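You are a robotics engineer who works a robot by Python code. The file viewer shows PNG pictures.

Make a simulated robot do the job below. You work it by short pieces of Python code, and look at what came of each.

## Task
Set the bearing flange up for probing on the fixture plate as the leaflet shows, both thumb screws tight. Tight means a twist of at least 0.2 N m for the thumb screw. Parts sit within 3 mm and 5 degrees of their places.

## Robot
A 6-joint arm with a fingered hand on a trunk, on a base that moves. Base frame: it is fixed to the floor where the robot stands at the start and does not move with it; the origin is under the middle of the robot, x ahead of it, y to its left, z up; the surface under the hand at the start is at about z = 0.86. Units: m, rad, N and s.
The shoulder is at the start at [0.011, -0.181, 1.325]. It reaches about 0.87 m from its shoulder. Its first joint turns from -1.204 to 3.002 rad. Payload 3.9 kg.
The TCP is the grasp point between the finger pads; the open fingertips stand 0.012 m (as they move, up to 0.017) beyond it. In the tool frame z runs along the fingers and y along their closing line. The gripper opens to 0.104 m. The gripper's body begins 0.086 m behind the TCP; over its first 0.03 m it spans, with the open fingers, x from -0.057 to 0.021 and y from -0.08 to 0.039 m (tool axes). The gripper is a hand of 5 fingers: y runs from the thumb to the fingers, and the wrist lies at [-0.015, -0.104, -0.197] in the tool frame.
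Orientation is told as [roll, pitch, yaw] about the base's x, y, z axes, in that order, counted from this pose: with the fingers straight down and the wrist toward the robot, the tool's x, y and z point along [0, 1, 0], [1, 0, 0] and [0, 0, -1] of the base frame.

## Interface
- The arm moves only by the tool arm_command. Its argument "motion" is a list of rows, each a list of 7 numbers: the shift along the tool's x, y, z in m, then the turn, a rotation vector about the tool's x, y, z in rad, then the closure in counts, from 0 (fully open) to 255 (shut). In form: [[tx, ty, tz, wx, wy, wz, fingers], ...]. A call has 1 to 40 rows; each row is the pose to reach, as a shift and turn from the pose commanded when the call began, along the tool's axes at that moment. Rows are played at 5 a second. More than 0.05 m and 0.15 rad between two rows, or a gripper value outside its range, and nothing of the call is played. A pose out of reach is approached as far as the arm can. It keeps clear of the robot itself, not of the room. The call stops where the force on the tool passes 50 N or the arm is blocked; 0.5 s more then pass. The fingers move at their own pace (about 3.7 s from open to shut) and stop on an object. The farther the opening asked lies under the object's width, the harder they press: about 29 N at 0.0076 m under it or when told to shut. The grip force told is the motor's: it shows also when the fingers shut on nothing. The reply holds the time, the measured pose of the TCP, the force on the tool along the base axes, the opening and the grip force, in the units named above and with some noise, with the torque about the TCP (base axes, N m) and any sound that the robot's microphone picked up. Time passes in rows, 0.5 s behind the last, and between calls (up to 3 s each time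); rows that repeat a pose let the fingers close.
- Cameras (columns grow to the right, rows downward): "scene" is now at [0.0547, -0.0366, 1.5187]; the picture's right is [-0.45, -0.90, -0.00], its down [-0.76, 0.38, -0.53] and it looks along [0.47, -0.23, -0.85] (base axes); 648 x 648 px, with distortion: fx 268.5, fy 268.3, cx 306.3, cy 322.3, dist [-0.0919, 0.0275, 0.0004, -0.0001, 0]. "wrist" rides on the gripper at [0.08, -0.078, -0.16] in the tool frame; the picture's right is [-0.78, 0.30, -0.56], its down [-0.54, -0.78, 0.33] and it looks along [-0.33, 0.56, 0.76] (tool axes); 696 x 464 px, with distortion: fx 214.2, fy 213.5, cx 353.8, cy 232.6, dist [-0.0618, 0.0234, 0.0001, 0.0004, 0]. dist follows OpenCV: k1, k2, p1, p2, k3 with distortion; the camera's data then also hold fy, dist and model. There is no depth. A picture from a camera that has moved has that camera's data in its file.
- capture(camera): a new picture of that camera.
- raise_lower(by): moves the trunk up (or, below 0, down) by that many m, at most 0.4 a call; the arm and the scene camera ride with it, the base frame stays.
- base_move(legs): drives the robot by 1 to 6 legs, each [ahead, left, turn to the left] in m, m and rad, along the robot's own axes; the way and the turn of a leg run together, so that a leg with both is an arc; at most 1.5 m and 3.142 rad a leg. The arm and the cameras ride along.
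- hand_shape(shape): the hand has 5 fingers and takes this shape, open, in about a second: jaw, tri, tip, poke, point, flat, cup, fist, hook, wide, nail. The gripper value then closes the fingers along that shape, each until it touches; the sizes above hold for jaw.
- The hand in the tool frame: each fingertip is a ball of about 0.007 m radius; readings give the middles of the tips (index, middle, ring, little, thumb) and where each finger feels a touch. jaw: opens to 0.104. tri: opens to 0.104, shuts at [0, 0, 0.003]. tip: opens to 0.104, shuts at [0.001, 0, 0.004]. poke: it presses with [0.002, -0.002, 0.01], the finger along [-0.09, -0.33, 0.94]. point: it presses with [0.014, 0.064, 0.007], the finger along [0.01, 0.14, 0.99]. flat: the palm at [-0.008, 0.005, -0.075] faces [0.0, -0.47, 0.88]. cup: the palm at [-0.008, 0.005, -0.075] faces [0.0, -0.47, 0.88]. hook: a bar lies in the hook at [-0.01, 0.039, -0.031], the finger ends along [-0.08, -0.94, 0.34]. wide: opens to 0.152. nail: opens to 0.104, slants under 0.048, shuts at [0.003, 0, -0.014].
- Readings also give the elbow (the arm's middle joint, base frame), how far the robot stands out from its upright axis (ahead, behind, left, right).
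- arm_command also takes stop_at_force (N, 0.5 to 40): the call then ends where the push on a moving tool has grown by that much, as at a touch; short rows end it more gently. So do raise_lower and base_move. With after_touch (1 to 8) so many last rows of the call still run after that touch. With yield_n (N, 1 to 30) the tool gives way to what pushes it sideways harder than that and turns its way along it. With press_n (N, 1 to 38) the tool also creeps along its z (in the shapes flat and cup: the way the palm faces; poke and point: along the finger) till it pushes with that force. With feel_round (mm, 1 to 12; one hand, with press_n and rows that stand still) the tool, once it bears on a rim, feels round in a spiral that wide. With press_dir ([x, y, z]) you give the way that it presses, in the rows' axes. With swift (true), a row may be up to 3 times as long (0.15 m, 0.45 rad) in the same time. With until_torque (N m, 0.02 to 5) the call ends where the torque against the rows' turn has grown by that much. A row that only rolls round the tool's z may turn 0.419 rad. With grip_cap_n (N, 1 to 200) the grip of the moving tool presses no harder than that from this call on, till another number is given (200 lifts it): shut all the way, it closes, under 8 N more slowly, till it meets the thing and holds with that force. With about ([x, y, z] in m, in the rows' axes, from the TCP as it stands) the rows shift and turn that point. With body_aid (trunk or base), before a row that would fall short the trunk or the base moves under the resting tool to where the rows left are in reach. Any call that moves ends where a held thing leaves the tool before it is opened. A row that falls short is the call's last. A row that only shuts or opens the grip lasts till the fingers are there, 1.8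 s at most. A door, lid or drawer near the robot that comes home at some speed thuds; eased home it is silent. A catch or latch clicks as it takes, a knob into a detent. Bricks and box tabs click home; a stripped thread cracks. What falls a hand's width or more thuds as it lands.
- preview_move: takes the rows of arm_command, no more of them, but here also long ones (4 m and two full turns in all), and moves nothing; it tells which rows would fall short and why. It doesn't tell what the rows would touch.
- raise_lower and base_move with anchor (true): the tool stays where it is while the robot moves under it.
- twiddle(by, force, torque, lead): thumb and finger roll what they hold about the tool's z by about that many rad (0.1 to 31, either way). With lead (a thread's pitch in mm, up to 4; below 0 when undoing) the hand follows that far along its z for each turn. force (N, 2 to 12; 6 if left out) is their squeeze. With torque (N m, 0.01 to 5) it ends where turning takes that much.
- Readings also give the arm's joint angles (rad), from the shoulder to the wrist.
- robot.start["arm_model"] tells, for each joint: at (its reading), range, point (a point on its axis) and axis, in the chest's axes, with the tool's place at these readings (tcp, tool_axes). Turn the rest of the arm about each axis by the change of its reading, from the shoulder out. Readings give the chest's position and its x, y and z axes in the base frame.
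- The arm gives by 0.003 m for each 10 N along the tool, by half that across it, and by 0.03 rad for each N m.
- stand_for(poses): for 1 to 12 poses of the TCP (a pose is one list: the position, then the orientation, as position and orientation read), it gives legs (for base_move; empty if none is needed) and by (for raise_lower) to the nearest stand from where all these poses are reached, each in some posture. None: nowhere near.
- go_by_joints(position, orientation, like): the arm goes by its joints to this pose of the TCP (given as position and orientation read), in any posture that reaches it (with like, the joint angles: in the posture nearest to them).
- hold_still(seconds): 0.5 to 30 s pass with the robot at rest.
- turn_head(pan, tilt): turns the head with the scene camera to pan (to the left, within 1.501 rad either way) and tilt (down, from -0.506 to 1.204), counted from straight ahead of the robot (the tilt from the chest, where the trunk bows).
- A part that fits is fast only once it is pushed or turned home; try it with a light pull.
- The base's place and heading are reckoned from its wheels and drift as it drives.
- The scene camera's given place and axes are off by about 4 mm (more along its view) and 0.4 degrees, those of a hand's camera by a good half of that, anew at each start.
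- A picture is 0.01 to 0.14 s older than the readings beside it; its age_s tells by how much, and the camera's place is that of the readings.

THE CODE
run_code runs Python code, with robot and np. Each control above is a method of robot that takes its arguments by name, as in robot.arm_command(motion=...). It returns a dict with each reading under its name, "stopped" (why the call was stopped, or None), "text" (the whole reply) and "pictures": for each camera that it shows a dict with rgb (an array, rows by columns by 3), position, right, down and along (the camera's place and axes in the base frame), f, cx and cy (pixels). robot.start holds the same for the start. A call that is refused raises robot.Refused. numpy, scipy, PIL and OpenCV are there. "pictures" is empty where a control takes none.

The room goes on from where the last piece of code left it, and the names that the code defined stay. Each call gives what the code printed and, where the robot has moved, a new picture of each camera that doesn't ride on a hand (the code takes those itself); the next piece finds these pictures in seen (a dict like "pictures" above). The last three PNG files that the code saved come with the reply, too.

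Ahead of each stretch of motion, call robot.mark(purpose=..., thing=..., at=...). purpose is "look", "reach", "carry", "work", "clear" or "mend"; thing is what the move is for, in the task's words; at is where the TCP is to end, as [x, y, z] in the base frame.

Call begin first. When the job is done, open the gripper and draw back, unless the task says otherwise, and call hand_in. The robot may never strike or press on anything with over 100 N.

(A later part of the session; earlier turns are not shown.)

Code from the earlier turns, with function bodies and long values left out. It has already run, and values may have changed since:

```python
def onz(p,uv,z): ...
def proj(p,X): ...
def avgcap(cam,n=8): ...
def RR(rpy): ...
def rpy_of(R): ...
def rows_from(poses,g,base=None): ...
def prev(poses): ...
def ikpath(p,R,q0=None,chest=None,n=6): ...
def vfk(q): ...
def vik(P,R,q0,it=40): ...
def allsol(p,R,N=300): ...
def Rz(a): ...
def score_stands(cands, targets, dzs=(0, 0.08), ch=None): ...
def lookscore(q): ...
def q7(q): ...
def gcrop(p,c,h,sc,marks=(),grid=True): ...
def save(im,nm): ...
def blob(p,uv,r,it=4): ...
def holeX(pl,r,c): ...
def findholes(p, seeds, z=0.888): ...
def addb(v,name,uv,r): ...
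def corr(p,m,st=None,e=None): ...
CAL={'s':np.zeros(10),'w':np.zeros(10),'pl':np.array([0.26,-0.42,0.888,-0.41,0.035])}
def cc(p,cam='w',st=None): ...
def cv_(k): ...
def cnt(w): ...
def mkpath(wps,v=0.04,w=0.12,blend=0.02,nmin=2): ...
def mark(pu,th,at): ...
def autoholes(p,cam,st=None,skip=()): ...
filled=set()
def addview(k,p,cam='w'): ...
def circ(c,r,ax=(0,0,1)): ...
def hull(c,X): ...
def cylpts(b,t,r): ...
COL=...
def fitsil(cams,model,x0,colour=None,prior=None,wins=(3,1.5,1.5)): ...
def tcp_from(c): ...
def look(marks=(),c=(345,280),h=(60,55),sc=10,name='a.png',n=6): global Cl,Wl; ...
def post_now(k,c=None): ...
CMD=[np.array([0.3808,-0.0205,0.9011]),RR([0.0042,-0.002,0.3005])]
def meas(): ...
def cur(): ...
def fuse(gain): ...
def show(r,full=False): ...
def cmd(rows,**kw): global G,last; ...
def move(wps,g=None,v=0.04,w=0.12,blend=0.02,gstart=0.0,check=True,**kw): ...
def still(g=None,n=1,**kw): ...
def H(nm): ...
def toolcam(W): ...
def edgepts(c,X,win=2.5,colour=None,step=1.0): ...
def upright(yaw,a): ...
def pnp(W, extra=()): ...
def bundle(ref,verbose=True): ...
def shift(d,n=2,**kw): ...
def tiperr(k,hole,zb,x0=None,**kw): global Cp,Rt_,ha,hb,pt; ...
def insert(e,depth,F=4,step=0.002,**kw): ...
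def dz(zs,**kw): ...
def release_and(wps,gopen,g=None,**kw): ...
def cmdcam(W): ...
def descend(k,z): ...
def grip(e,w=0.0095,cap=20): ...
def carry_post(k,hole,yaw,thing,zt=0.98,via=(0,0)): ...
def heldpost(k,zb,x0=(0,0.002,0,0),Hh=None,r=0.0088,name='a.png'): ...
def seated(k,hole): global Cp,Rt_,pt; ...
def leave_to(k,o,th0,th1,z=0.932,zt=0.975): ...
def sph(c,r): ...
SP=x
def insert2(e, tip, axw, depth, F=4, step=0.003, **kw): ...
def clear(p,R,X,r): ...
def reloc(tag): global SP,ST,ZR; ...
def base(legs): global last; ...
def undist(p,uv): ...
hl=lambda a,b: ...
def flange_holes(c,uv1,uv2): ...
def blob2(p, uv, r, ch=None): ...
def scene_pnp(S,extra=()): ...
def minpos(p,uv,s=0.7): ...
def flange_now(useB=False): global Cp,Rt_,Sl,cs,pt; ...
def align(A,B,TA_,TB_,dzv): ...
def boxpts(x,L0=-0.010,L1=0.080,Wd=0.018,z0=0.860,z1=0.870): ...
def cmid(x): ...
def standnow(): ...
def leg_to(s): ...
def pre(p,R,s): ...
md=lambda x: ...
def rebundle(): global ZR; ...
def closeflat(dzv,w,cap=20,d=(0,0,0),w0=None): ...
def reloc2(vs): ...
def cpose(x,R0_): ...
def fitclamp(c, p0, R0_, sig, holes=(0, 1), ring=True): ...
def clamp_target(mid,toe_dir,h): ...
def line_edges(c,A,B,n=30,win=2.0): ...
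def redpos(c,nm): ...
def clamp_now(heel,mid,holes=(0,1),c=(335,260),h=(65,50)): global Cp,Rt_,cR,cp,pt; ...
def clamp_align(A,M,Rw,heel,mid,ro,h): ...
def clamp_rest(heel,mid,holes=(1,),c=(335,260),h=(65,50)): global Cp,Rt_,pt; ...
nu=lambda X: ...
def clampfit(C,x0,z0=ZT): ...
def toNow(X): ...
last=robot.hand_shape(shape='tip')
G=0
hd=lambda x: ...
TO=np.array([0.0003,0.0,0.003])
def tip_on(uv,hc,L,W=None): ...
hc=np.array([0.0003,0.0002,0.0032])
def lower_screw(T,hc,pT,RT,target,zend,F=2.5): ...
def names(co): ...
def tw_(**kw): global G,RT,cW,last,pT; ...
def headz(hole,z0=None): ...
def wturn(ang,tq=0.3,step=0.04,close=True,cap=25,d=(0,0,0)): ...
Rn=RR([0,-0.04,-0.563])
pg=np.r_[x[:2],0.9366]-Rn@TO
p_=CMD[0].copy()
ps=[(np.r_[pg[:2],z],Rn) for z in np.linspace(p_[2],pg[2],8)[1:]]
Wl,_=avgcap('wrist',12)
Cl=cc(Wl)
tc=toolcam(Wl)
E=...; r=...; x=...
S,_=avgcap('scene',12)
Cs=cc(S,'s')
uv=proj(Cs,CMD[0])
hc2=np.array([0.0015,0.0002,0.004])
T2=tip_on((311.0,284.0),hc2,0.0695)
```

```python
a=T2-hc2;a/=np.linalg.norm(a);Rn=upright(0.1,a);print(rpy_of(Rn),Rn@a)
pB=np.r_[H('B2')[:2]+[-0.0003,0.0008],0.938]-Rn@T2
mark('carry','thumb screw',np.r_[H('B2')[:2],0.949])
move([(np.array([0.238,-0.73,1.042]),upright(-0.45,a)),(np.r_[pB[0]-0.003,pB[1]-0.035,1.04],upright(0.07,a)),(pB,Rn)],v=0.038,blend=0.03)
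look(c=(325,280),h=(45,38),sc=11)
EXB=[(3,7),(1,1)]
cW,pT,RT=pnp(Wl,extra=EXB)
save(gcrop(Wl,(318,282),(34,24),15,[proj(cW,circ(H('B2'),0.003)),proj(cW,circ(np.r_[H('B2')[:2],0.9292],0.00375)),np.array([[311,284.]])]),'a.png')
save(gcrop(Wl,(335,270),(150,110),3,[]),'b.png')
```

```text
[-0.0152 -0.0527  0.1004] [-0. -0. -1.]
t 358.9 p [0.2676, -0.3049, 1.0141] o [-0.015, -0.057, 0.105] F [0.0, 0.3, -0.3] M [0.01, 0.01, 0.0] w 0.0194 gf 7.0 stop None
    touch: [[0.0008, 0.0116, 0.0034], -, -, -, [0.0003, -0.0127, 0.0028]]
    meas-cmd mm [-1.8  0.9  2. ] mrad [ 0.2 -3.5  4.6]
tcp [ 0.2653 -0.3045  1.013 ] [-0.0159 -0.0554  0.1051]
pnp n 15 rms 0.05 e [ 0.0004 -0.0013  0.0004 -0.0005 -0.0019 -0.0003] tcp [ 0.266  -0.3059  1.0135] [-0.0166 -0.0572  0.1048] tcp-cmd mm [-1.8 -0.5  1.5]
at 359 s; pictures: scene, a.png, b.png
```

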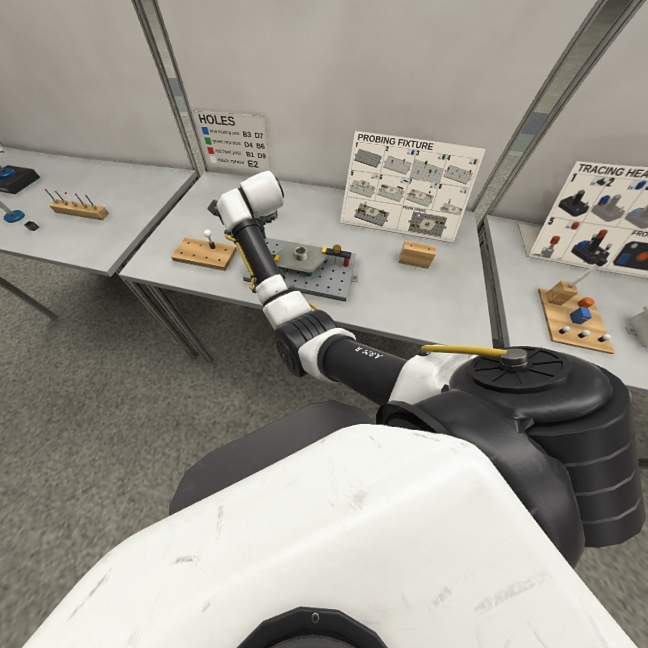

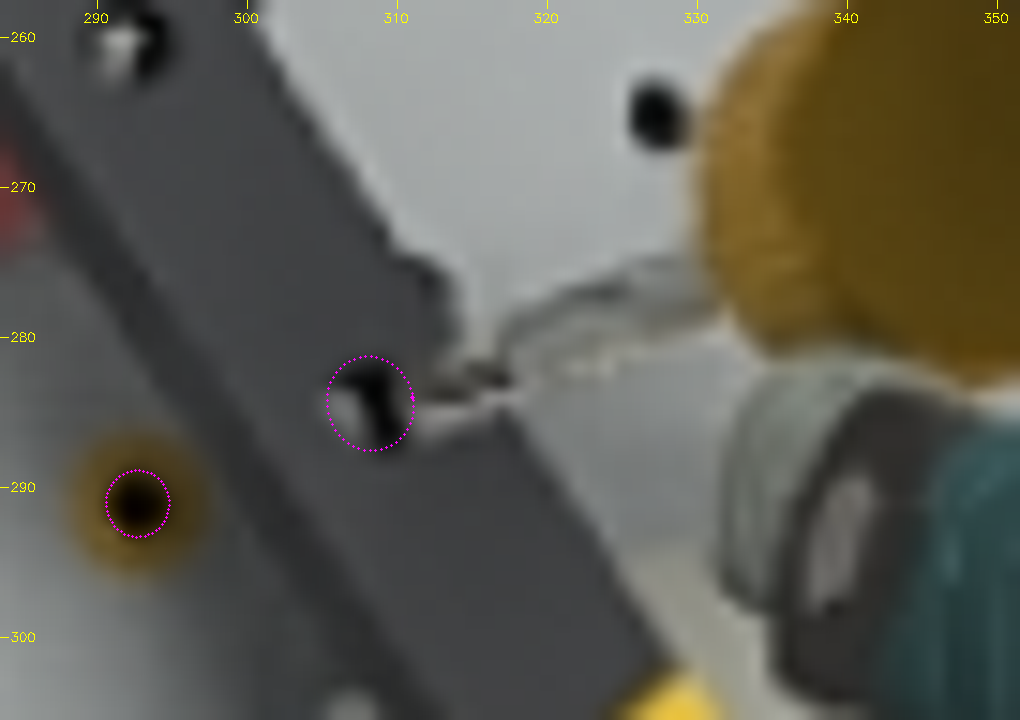

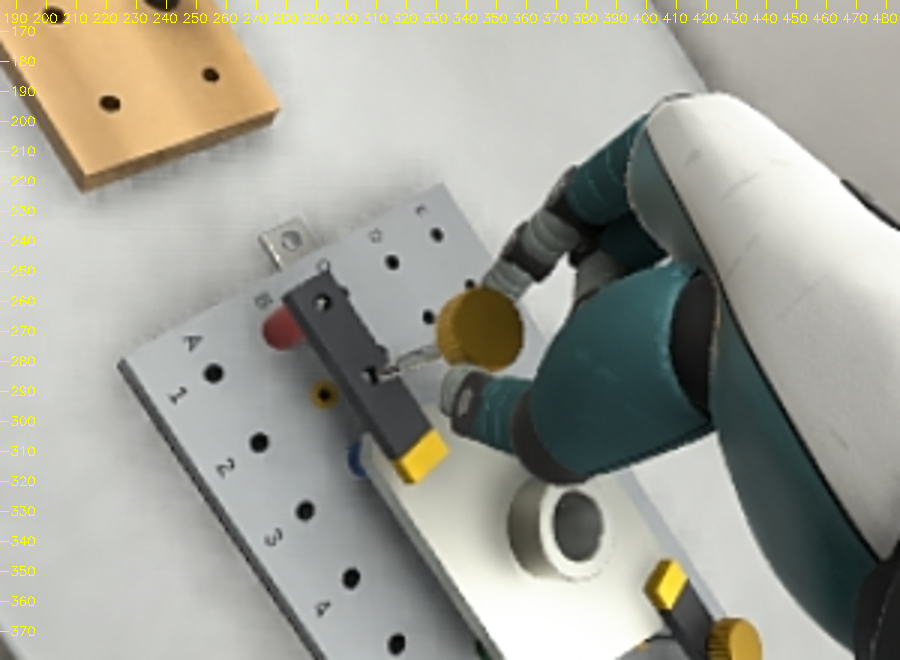

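```python
x,E,r=fitsil([toolcam(Wl)],hd,[0.001,0.001,0.004,0.0125,0.011],COL['y'],prior=np.array([.01,.01,.00002,.002,.002]));print(x,r,len(E[0]))
hc2=x[:3].copy();T2=tip_on((311.7,284.4),hc2,0.0695);print(T2,pT+RT@T2,pT+RT@hc2,H('B2'),onz(cW,(308.0,284.9),0.9292))
lower_screw(T2,hc2,pT,RT,H('B2')[:2]+[-0.0003,0],0.884)
look(c=(330,278),h=(45,38),sc=11)
cW,pT,RT=pnp(Wl,extra=EXB);print(pT+RT@T2,pT+RT@hc2)
save(gcrop(Wl,(328,278),(36,26),14,[proj(cW,circ(H('B2'),0.003)),proj(cW,circ(np.r_[H('B2')[:2],0.9292],0.00375))]),'a.png')
```

```text
[0.0011 0.0005 0.004  0.0127 0.0099] 0.1253960742388358 70
[ 0.0016 -0.0035  0.0734] [ 0.2667 -0.3054  0.9401] [ 0.2666 -0.3048  1.0096] [ 0.2688 -0.305   0.8795] [ 0.2681 -0.305   0.9292]
t 361.1 p [0.2702, -0.3053, 1.0035] o [-0.008, -0.054, 0.106] F [-0.2, -0.1, -0.2] M [-0.01, -0.01, -0.02] w 0.0206 gf 6.6 stop stopped in row 8: the force on the tool changed by as much as was asked; the commanded pose now lies on the row's line, as far along as the tool got
    touch: [[0.0008, 0.0118, 0.0039], -, -, -, [0.0004, -0.0126, 0.0028]]
    stopped in row 8: the force on the tool changed by as much as was asked; the commanded pose now lies on the row's line, as far along as the tool got
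    meas-cmd mm [-0.3 -0.1 46.5] mrad [-1.4 -1.   3.9]
tcp [ 0.2687 -0.3061  1.0013] [-0.0079 -0.0547  0.1041]
pnp n 15 rms 0.09 e [-0.0004 -0.0008  0.0012  0.0008 -0.0033 -0.0001] tcp [ 0.2688 -0.3068  1.0028] [-0.0074 -0.058   0.1041] tcp-cmd mm [-0.6 -1.1  0.4]
[ 0.2695 -0.3057  0.9293] [ 0.2694 -0.3057  0.9988]
at 361 s; pictures: scene, a.png
```

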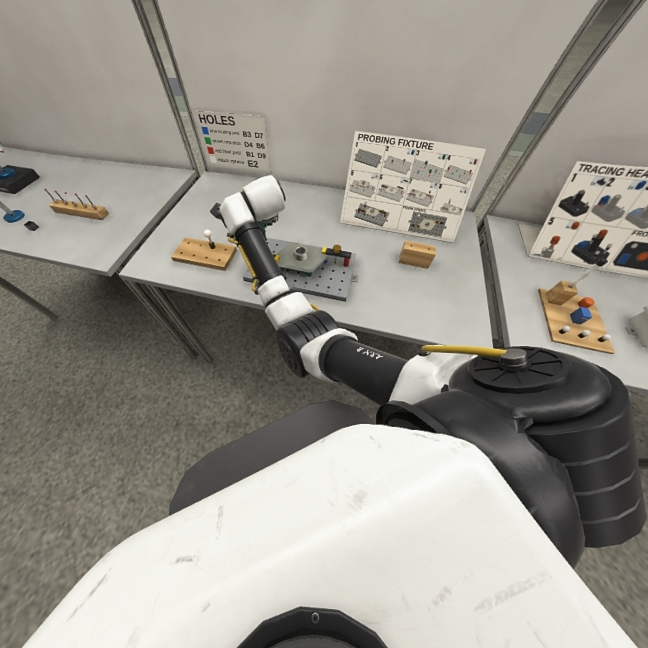

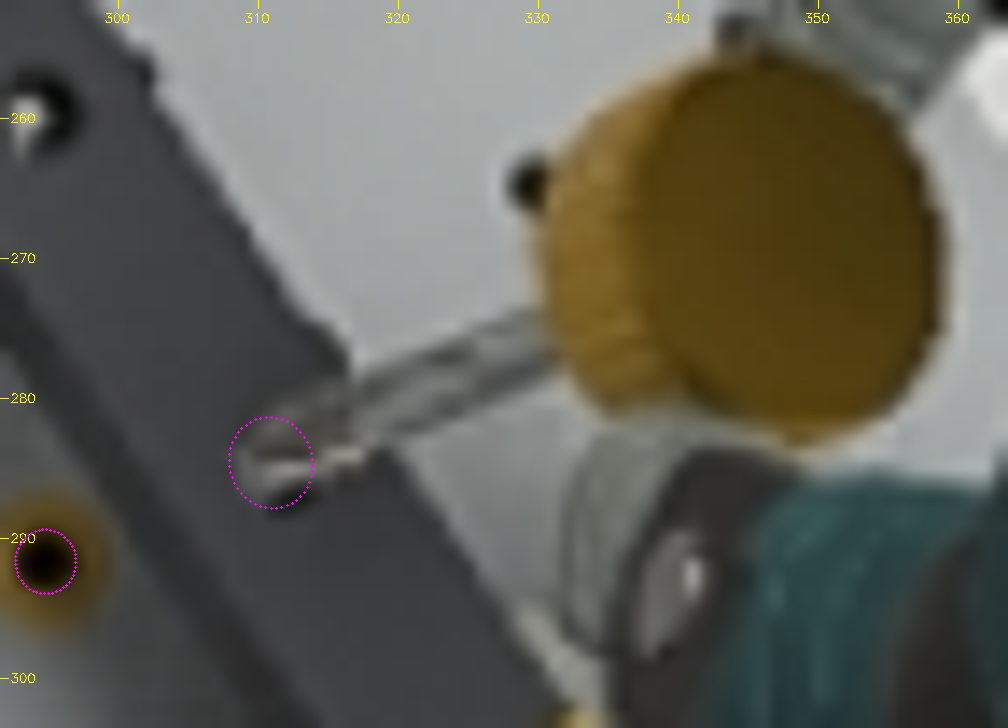

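```python
print(onz(cW,(311.0,284.0),0.9292),onz(cW,(310.7,285.2),0.9292))
d=np.array([-0.0014,0.0005,0]);p_,R_=cur()
zs=[-0.0004,0.0005,0.002,0.004,0.007]+list(np.linspace(0.007,0.0453,9)[1:])
cmd(rows_from([(p_+d-[0,0,z],R_) for z in zs],G),stop_at_force=2.5)
look(c=(330,278),h=(45,38),sc=11)
cW,pT,RT=pnp(Wl,extra=EXB);print(pT+RT@T2,pT+RT@hc2)
save(gcrop(Wl,(328,278),(36,26),14,[proj(cW,circ(H('B2'),0.003)),proj(cW,circ(np.r_[H('B2')[:2],0.9292],0.00375))]),'a.png')
```

```text
[ 0.2694 -0.3048  0.9292] [ 0.268  -0.3052  0.9292]
t 364.1 p [0.2663, -0.305, 0.9574] o [-0.008, -0.056, 0.106] F [-0.4, 0.2, -0.4] M [0.01, -0.01, -0.03] w 0.0207 gf 7.3 stop None
    touch: [[0.0009, 0.0125, 0.0037], -, -, -, [0.001, -0.0132, 0.003]]
    meas-cmd mm [-1.5 -0.1  0.2] mrad [ 0.9 -2.3  0.1]
tcp [ 0.2667 -0.3056  0.9573] [-0.0066 -0.0575  0.1043]
pnp n 13 rms 0.06 e [-0.0012 -0.0004 -0.0003 -0.0006 -0.0017 -0.0004] tcp [ 0.2658 -0.3062  0.9572] [-0.0073 -0.0591  0.1039] tcp-cmd mm [-1.9 -0.9  0. ]
[ 0.2665 -0.3051  0.8837] [ 0.2664 -0.3051  0.9532]
at 364 s; pictures: scene, a.png
```

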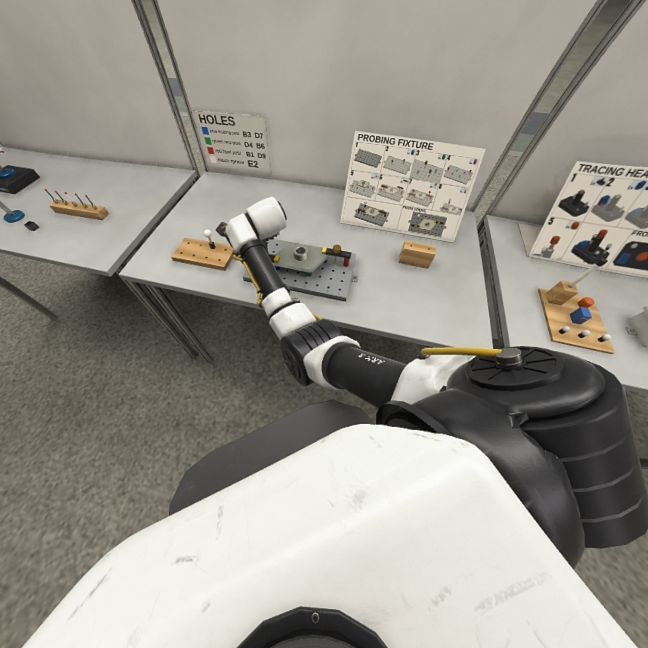

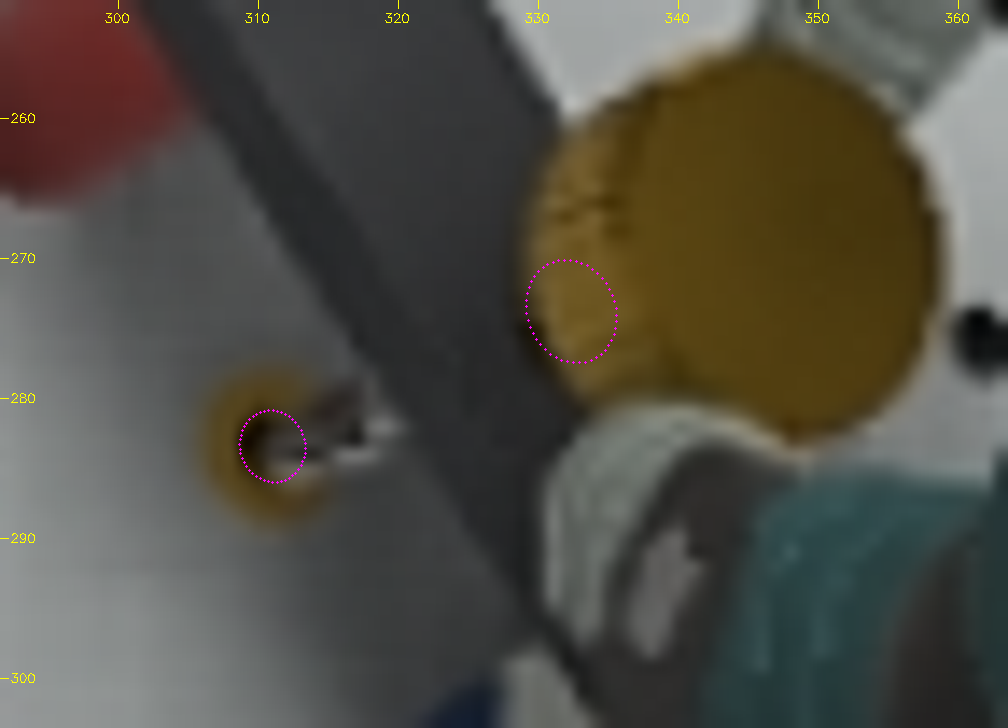

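```python
insert((-0.0013,0.0),0.012,F=3.5,step=0.0015)
look(c=(330,278),h=(45,38),sc=11)
cW,pT,RT=pnp(Wl,extra=EXB);print(pT+RT@T2,pT+RT@hc2)
z_a=headz(H('B2'))
```

```text
t 366.7 p [0.2694, -0.3046, 0.9479] o [-0.008, -0.056, 0.106] F [0.2, 0.8, -0.3] M [-0.01, 0.02, 0.03] w 0.0212 gf 7.1 stop stopped in row 9: the force on the tool changed by as much as was asked; the commanded pose now lies on the row's line, as far along as the tool got
    touch: [[-0.0003, 0.0124, 0.0039], -, -, -, [0.0001, -0.0124, 0.0025]]
    stopped in row 9: the force on the tool changed by as much as was asked; the commanded pose now lies on the row's line, as far along as the tool got
    meas-cmd mm [0.1 0.5 2.6] mrad [ 0.9 -1.3 -0.3]
tcp [ 0.2688 -0.305   0.9476] [-0.0061 -0.0565  0.1035]
pnp n 14 rms 0.24 e [-0.0011 -0.001   0.001  -0.0011 -0.0017  0.0008] tcp [ 0.268  -0.3061  0.9488] [-0.0073 -0.0581  0.1043] tcp-cmd mm [-1.1 -1.3  1.1]
[ 0.2687 -0.305   0.8753] [ 0.2686 -0.305   0.9448]
head z [ 0.9465 -0.0001 -0.    ] 0.17872078681568837 76
at 367 s; pictures: scene, a.png
```

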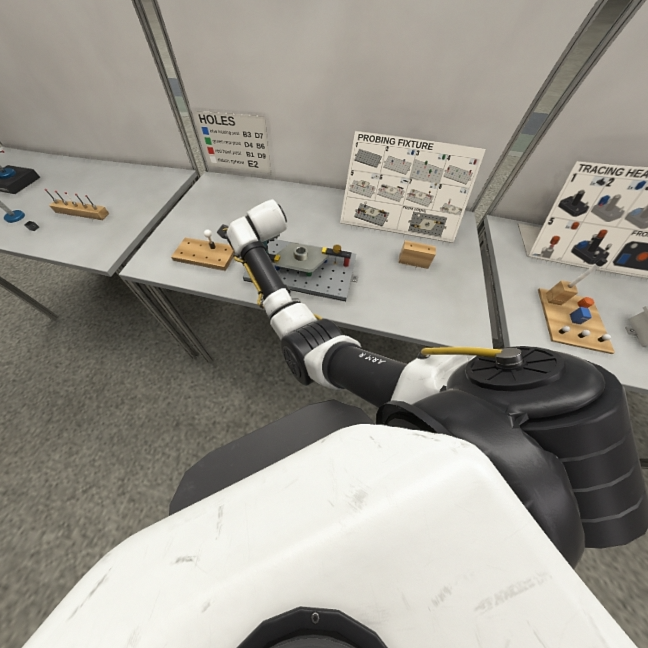

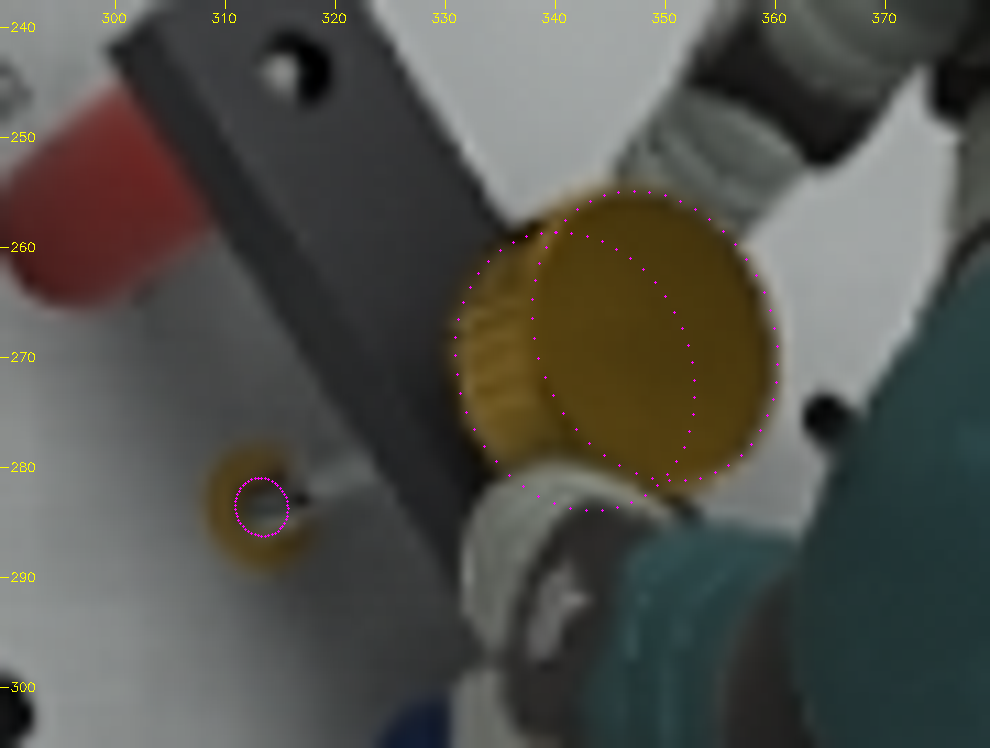

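```python
mark('work','thumb screw',np.r_[H('B2')[:2],0.944])
EXD=EXB
tw_(by=20.2,force=6,lead=1.0)
z_b=headz(H('B2'),z_a-0.0035)
```

```text
t 420.2 p [0.2685, -0.3043, 0.9449] o [-0.008, -0.056, 0.106] F [-0.2, -0.2, -0.5] M [0.0, 0.0, -0.02] w 0.0269 gf 0.1 stop None
    fingers rolled: 20.211
    strokes: 27
tcp [ 0.2684 -0.3041  0.9439] [-0.0077 -0.0576  0.1025]
pnp n 13 rms 0.22 e [-0.0007 -0.002   0.0011  0.0001 -0.0004  0.0015] tcp [ 0.2679 -0.306   0.945 ] [-0.0077 -0.058   0.1039] tcp-cmd mm [-0.6 -1.8  0.6]
[[0.0069, 0.0211, 0.0047], [-0.008, -0.0025, -0.0519], [-0.025, -0.0061, -0.0583], [-0.0358, -0.0068, -0.0653], [-0.0067, -0.0208, 0.0026]]
head z [ 0.9419 -0.0001  0.    ] 0.21353250183023265 77
at 420 s; pictures: scene, a.png
```

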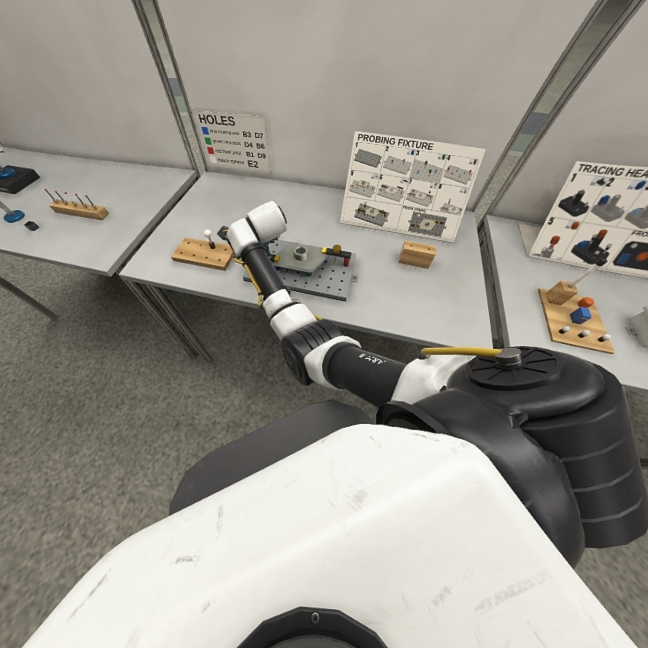

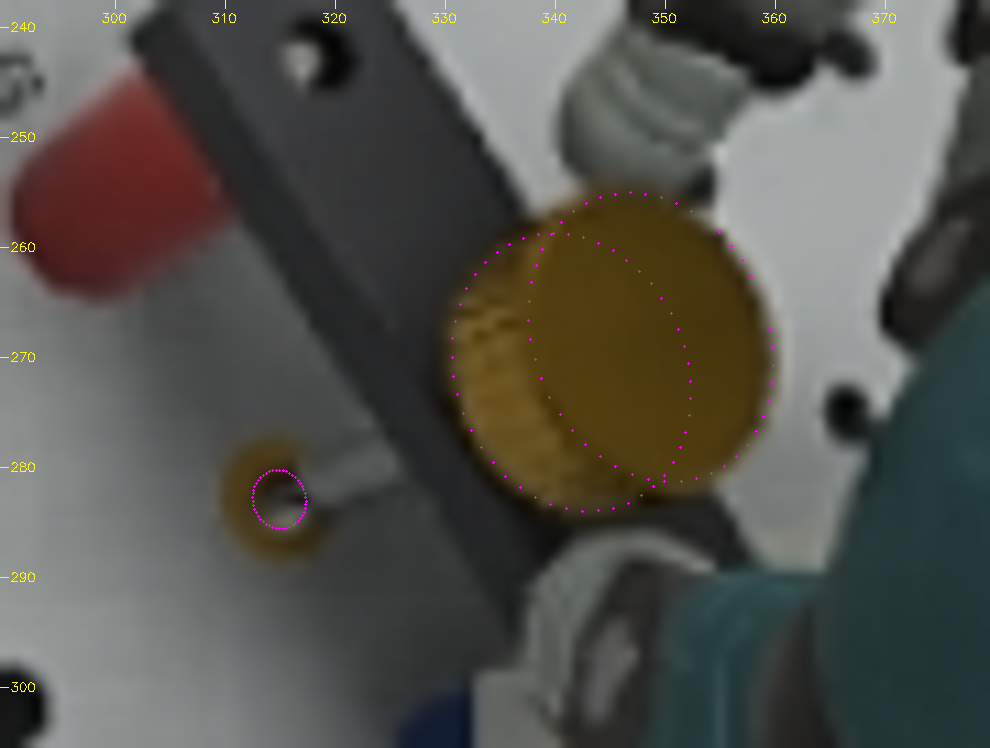

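```python
tw_(by=9,force=9,torque=0.1,lead=1.0)
print(last['text'])
z_c=headz(H('B2'),0.941)
```

```text
t 449.1 p [0.2686, -0.3055, 0.9462] o [0.028, -0.042, -0.568] F [-0.4, -0.1, -0.4] M [0.0, 0.01, -0.02] w 0.0295 gf 0.0 stop the twist at the wrist rose to the torque asked for
    mean force: [-0.68, -0.47, -0.2]
    fingers rolled: 4.555
    strokes: 8
    stopped: the twist at the wrist rose to the torque asked for
tcp [ 0.2692 -0.3053  0.9435] [ 0.0276 -0.0407 -0.5695]
pnp n 13 rms 0.12 e [-0.0011 -0.0013  0.0003 -0.001  -0.0025  0.0014] tcp [ 0.2686 -0.3067  0.944 ] [ 0.0281 -0.0433 -0.5681] tcp-cmd mm [-0.3 -1.3 -0.9]
[[0.0009, 0.0213, 0.0037], [-0.0075, -0.0033, -0.0533], [-0.0257, -0.0059, -0.0602], [-0.0368, -0.0071, -0.0661], [-0.0005, -0.0224, 0.0015]]
time: 449.1
position: [0.2686, -0.3055, 0.9462]
orientation: [0.028, -0.042, -0.568]
wrist_force: [-0.4, -0.1, -0.4]
mean force: [-0.68, -0.47, -0.2]
moment: [0.0, 0.01, -0.02]
grip_width: 0.0295
grip_force: 0.0
shape: tip
fingertips: [[0.0009, 0.0213, 0.0037], [-0.0075, -0.0033, -0.0533], [-0.0257, -0.0059, -0.0602], [-0.0368, -0.0071, -0.0661], [-0.0005, -0.0224, 0.0015]]
joint angles: [0.778, -0.223, 0.0, 0.846, -0.754, -1.269, 1.117]
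elbow: [-0.1337, -0.3558, 1.1127]
trunk travel left (down, up): [-0.426, 0.031]
robot x, y, heading: [-0.4119, -0.3371, 0.317]
stands out: [0.69, 0.299, 0.291, 0.293]
chest position: [-0.4349, -0.3436, 1.3235]
chest axes: [[0.9495, 0.3137, -0.005], [-0.3137, 0.9495, 0.0014], [0.0052, 0.0002, 1.0]]
head pan, tilt: [-0.461, 1.011]
fingers rolled: 4.555
strokes: 8
stopped: the twist at the wrist rose to the torque asked for
head z [0.9414 0.0001 0.    ] 0.24220462965216563 79
at 449 s; pictures: scene, a.png
```

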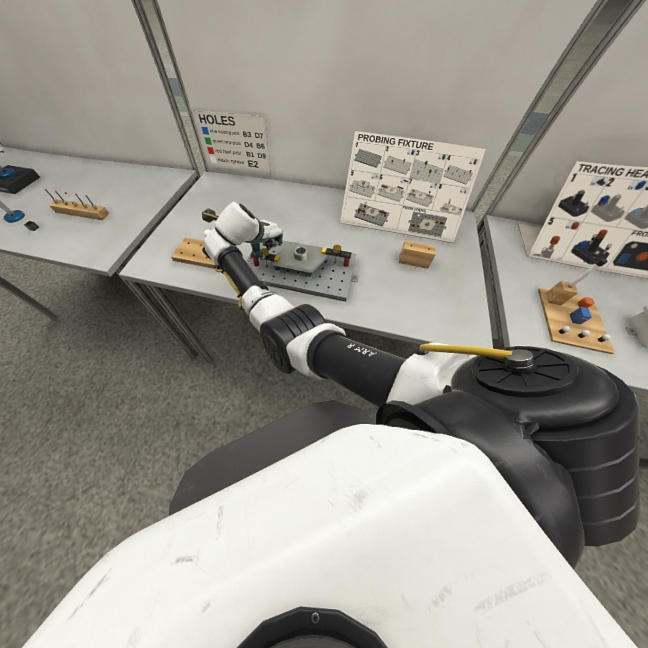

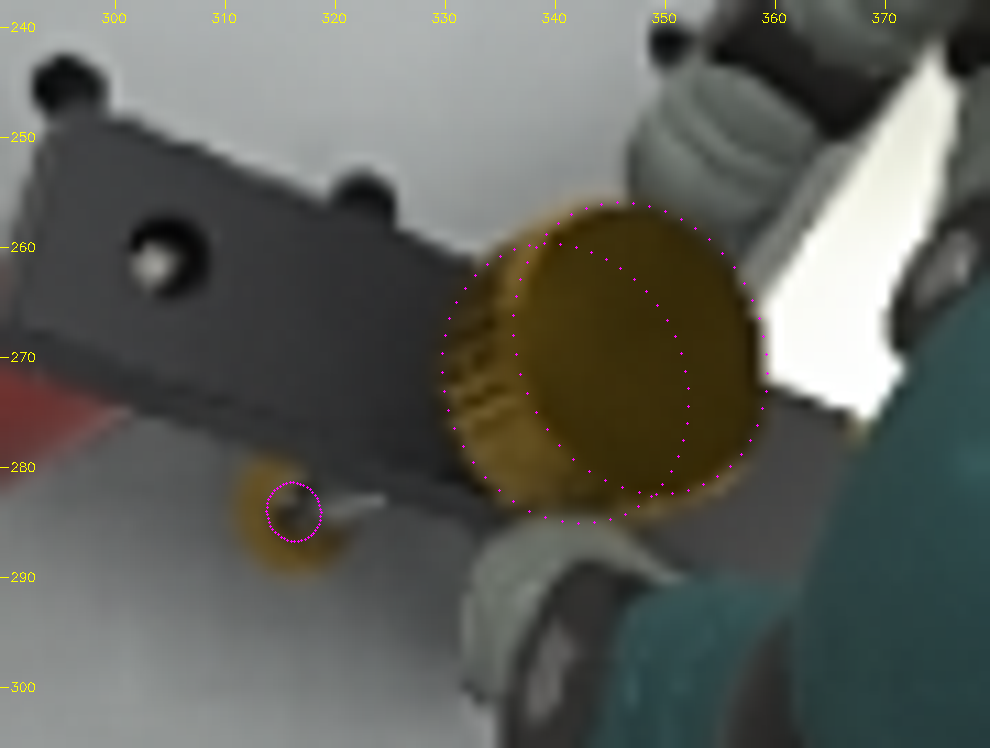

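```python
Rn=RR([0,-0.02,0.5]);pn=np.r_[H('B2')[:2]+[0.0003,0.0012],0.9415]-Rn@TO
mark('work','thumb screw',pn)
move([(pn,Rn)],g=cnt(0.036),w=0.13)
look(c=(330,278),h=(45,38),sc=11);cW,pT,RT=pnp(Wl,extra=EXB);e=np.r_[H('B2')[:2],0.9412]-(pT+RT@TO);print(e)
if np.linalg.norm(e)<0.003:
    wturn(1.04,d=0.7*e)
    look(c=(330,278),h=(45,38),sc=11);cW,pT,RT=pnp(Wl,extra=EXB);headz(H('B2'),0.9412)
```

```text
t 451.9 p [0.2695, -0.3046, 0.9448] o [-0.005, -0.024, 0.503] F [-0.9, -0.1, 0.7] M [-0.03, 0.0, 0.01] w 0.0333 gf 0.1 stop None
    meas-cmd mm [-0.3 -0.3 -0.3] mrad [-2.5 -6.6  1.6]
tcp [ 0.2684 -0.3041  0.9437] [-0.0057 -0.0252  0.5005]
pnp n 6 rms 0.03 e [-0.0005 -0.0015 -0.0002 -0.0008  0.0003  0.0001] tcp [ 0.2678 -0.3058  0.9435] [-0.0062 -0.0246  0.5005] tcp-cmd mm [-1.3 -1.6 -1. ]
[0.0011 0.0005 0.0007]
t 454.1 p [0.2685, -0.3043, 0.9437] o [-0.001, -0.023, 0.505] F [-1.5, 1.4, -0.5] M [0.01, -0.02, 0.04] w 0.0168 gf 25.2 stop None
    touch: [[0.0003, 0.0121, 0.0034], -, -, -, [-0.0002, -0.013, 0.0022]]
    meas-cmd mm [-1. -0. -2.] mrad [-0.9 -1.2  3.3]
t 462.0 p [0.2699, -0.3051, 0.9448] o [-0.001, -0.018, -0.5] F [-1.8, 0.4, -1.1] M [-0.03, 0.01, 0.32] w 0.0152 gf 24.8 stop stopped in row 26: the torque grew by the amount asked; the commanded pose is now the measured one
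    touch: [[0.0008, 0.0119, 0.0037], -, -, -, [0.0008, -0.0146, 0.0025]]
    stopped in row 26: the torque grew by the amount asked; the commanded pose is now the measured one
    meas-cmd mm [-0.5 -1.6 -0.6] mrad [ 1.4  2.7 37.8]
tcp [ 0.2682 -0.3056  0.9438] [-0.0019 -0.0183 -0.5035]
pnp n 13 rms 0.04 e [ 0.0001 -0.0003  0.     -0.0001 -0.0025  0.0014] tcp [ 0.2688 -0.3058  0.9439] [-0.0009 -0.0205 -0.5021] tcp-cmd mm [-0.2 -0.5 -0.4]
head z [0.9411 0.     0.    ] 0.18469973243998083 58
at 462 s; pictures: scene, a.png
```

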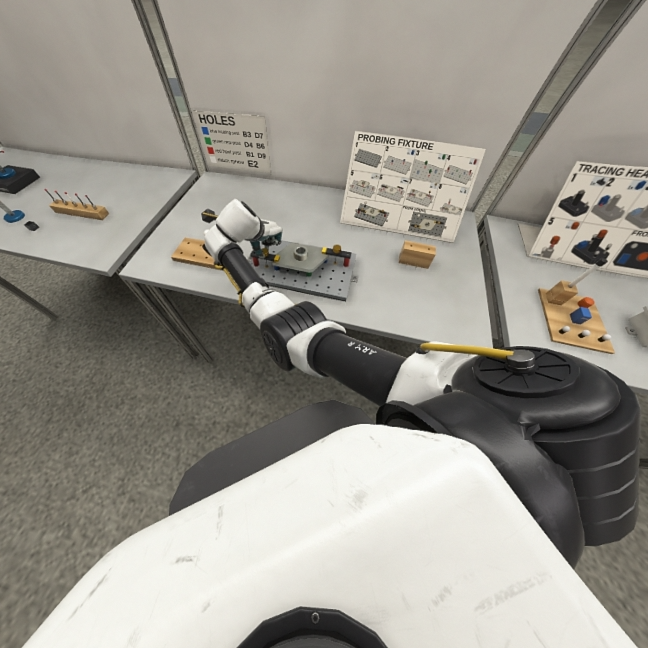

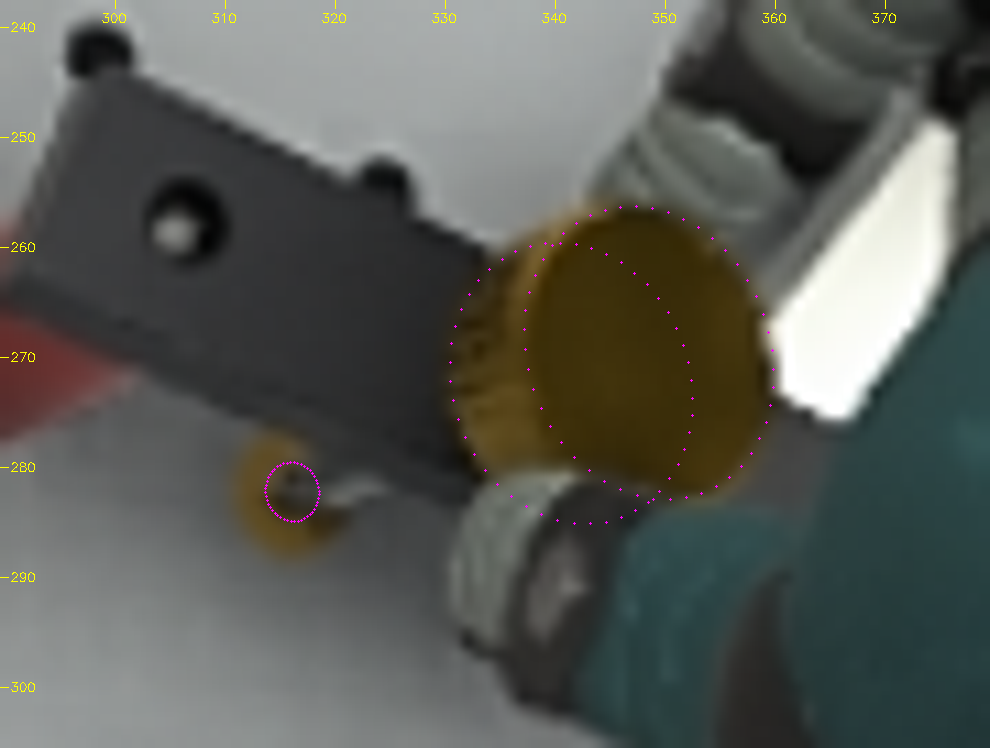

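```python
print(standnow(),SP,H('E2'))
for ys,ye in [(0.3,0.0),(0.5,0.3),(0.1,-0.1)]:
    r=robot.stand_for(poses=[[*map(float,SP[:2]),0.943,0,0,ys],[*map(float,SP[:2]),1.0,0,0,ys],[*map(float,H('E2')[:2]),0.943,0,0,ye],[*map(float,H('E2')[:2]),1.0,0,0,ye]]);print(r['text'])
```

```text
[-0.4093 -0.3369  0.3192] [ 0.386  -0.1267  0.9405  0.0123] [ 0.3657 -0.3454  0.8795]
legs: [[0.225, 0.15, 0.0]]
by: 0.0
legs: [[0.225, 0.075, 0.0]]
by: 0.0
legs: [[0.225, 0.15, 0.0]]
by: 0.0
at 462 s; pictures: scene
```

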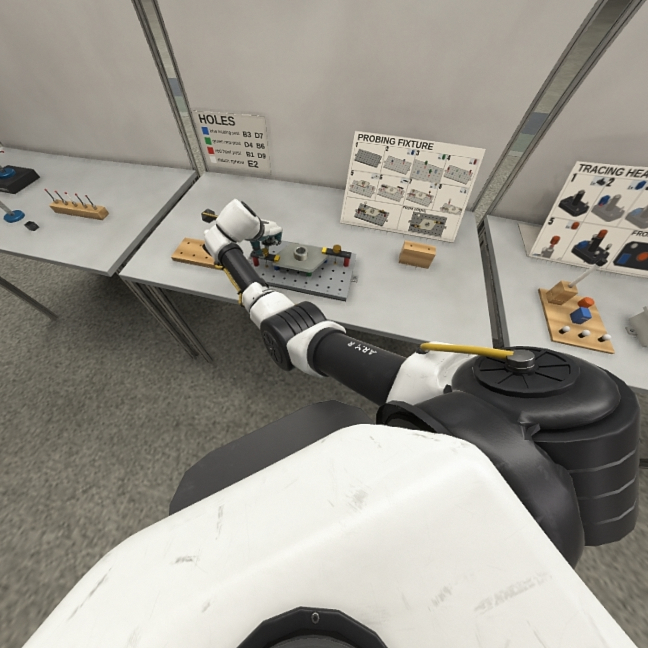

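```python
s0=standnow();st=np.r_[s0[:2]+Rz(s0[2])[:2,:2]@[0.21,0.15],s0[2]]
print(score_stands([st],[(np.r_[SP[:2],0.943],[0.2]),(np.r_[H('E2')[:2],0.943],[-0.1])],dzs=(0,0.05)))
pp,Rp=pre(np.r_[SP[:2],0.995],RR([0,-0.03,0.2]),st);print(pp,rpy_of(Rp))
mark('clear','thumb screw',pp)
release_and([(CMD[0]+[0,0,0.03],Rz(0.15)@CMD[1]),(pp,Rp)],cnt(0.042))
mark('reach','datum sphere',np.r_[SP[:2],0.943])
base([leg_to(st)])
look(marks=[SP[:3][None]],c=(330,278),h=(60,50),sc=8)
save(Wl['rgb'],'b.png')
```

```text
(array([[0.1029, 0.1136]]), array([[ 0.2, -0.1]]))
[ 0.2336 -0.335   0.995 ] [ 0.   -0.03  0.2 ]
t 465.6 p [0.2318, -0.3335, 0.9936] o [0.0, -0.033, 0.193] F [-0.5, 0.1, -1.0] M [0.0, -0.01, -0.02] w 0.0436 gf 0.1 stop None
    meas-cmd mm [-1.5  1.6 -1.6] mrad [ 0.3 -3.5 -6.9]
t 468.2 p [0.3873, -0.1182, 0.9945] o [0.001, -0.033, 0.207] F [0.5, 0.5, -0.1] M [0.03, -0.02, -0.03] w 0.0436 gf 0.1 stop None
[-0.2559, -0.1281, 0.326] [-0.2803, -0.1385, 1.3233] [0.9465, 0.3227, -0.0053]
tcp [ 0.386  -0.1198  0.9919] [-0.0022 -0.0321  0.2019]
at 468 s; pictures: scene, a.png, b.png
```

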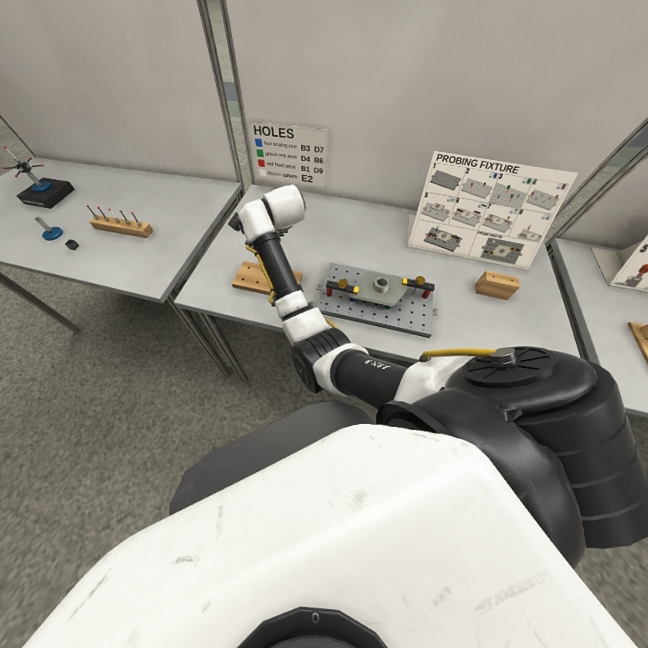

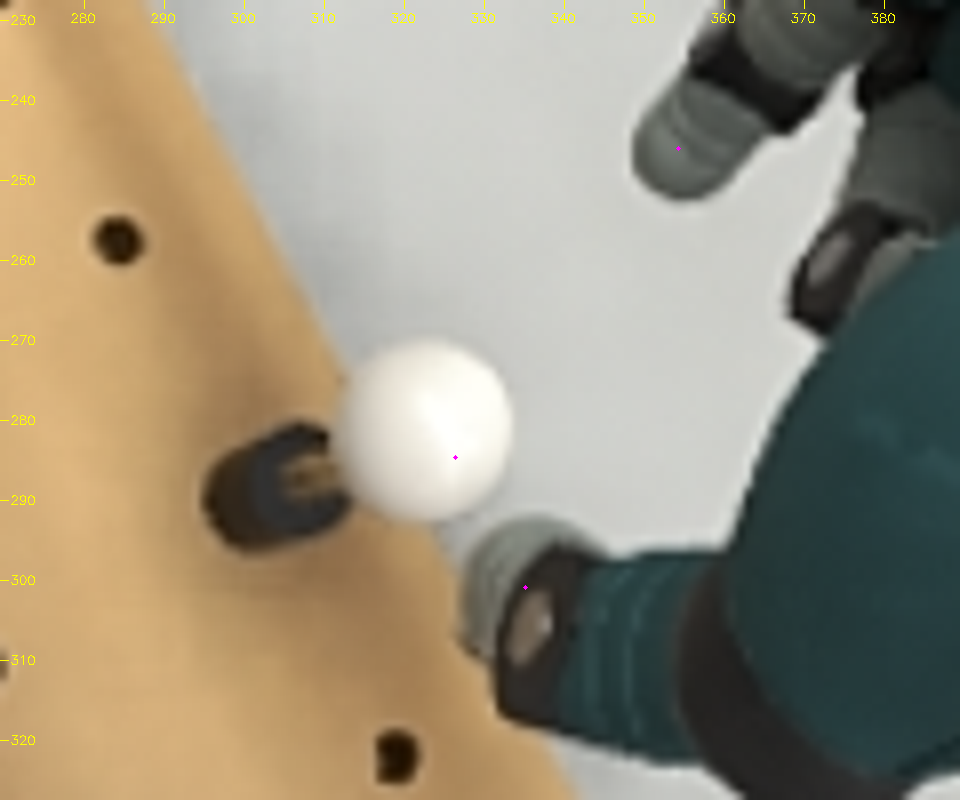

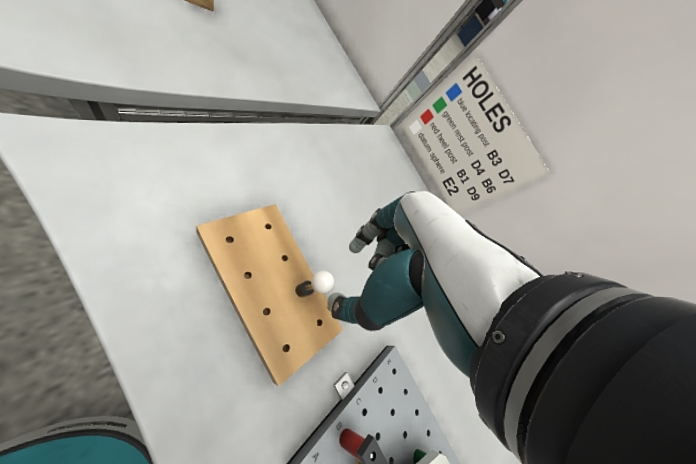

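```python
filled|={(3,7),(1,1)}
S,_=avgcap('scene',10);Cs=cc(S,'s')
hs=autoholes(S,'s',skip=filled);hw_=autoholes(Wl,'w',skip=filled);print(len(hs),len(hw_))
allh=np.array([holeX(CAL['pl'],r_,k_) for r_ in range(5) for k_ in range(9)])
save(gcrop(S,(380,298),(62,42),8,[proj(Cs,allh)]),'b.png')
save(gcrop(Wl,(375,405),(80,58),6,[proj(Cl,allh)]),'c.png')
cm=cmdcam(Wl)
c0=onz(cm,(322.7,281.2),0.9405)
xs,E,r=fitsil([cm],lambda x:sph(x[:3],x[3]),[*c0,0.0123],None,prior=np.array([.01,.01,.0002,.002]));print(xs,r,len(E[0]))
b0=onz(cm,(300.5,290),0.8797)
mb=lambda x:cylpts([x[0],x[1],0.8797],[x[0],x[1],0.8797+x[3]],x[2])
xb,E2_,r=fitsil([cm],mb,[*b0[:2],0.008,0.018],COL['k'],prior=np.array([.01,.01,.004,.02]));print(xb,r,len(E2_[0]))
save(gcrop(Wl,(315,283),(30,24),16,[E[0],proj(cm,mb(xb))]),'a.png')
```

```text
17 7
[ 0.3871 -0.1204  0.9405  0.0119] 0.1397715229118041 66
[ 0.3871 -0.1206  0.0086  0.0206] 0.06881176847497272 47
at 468 s; pictures: b.png, c.png, a.png
```

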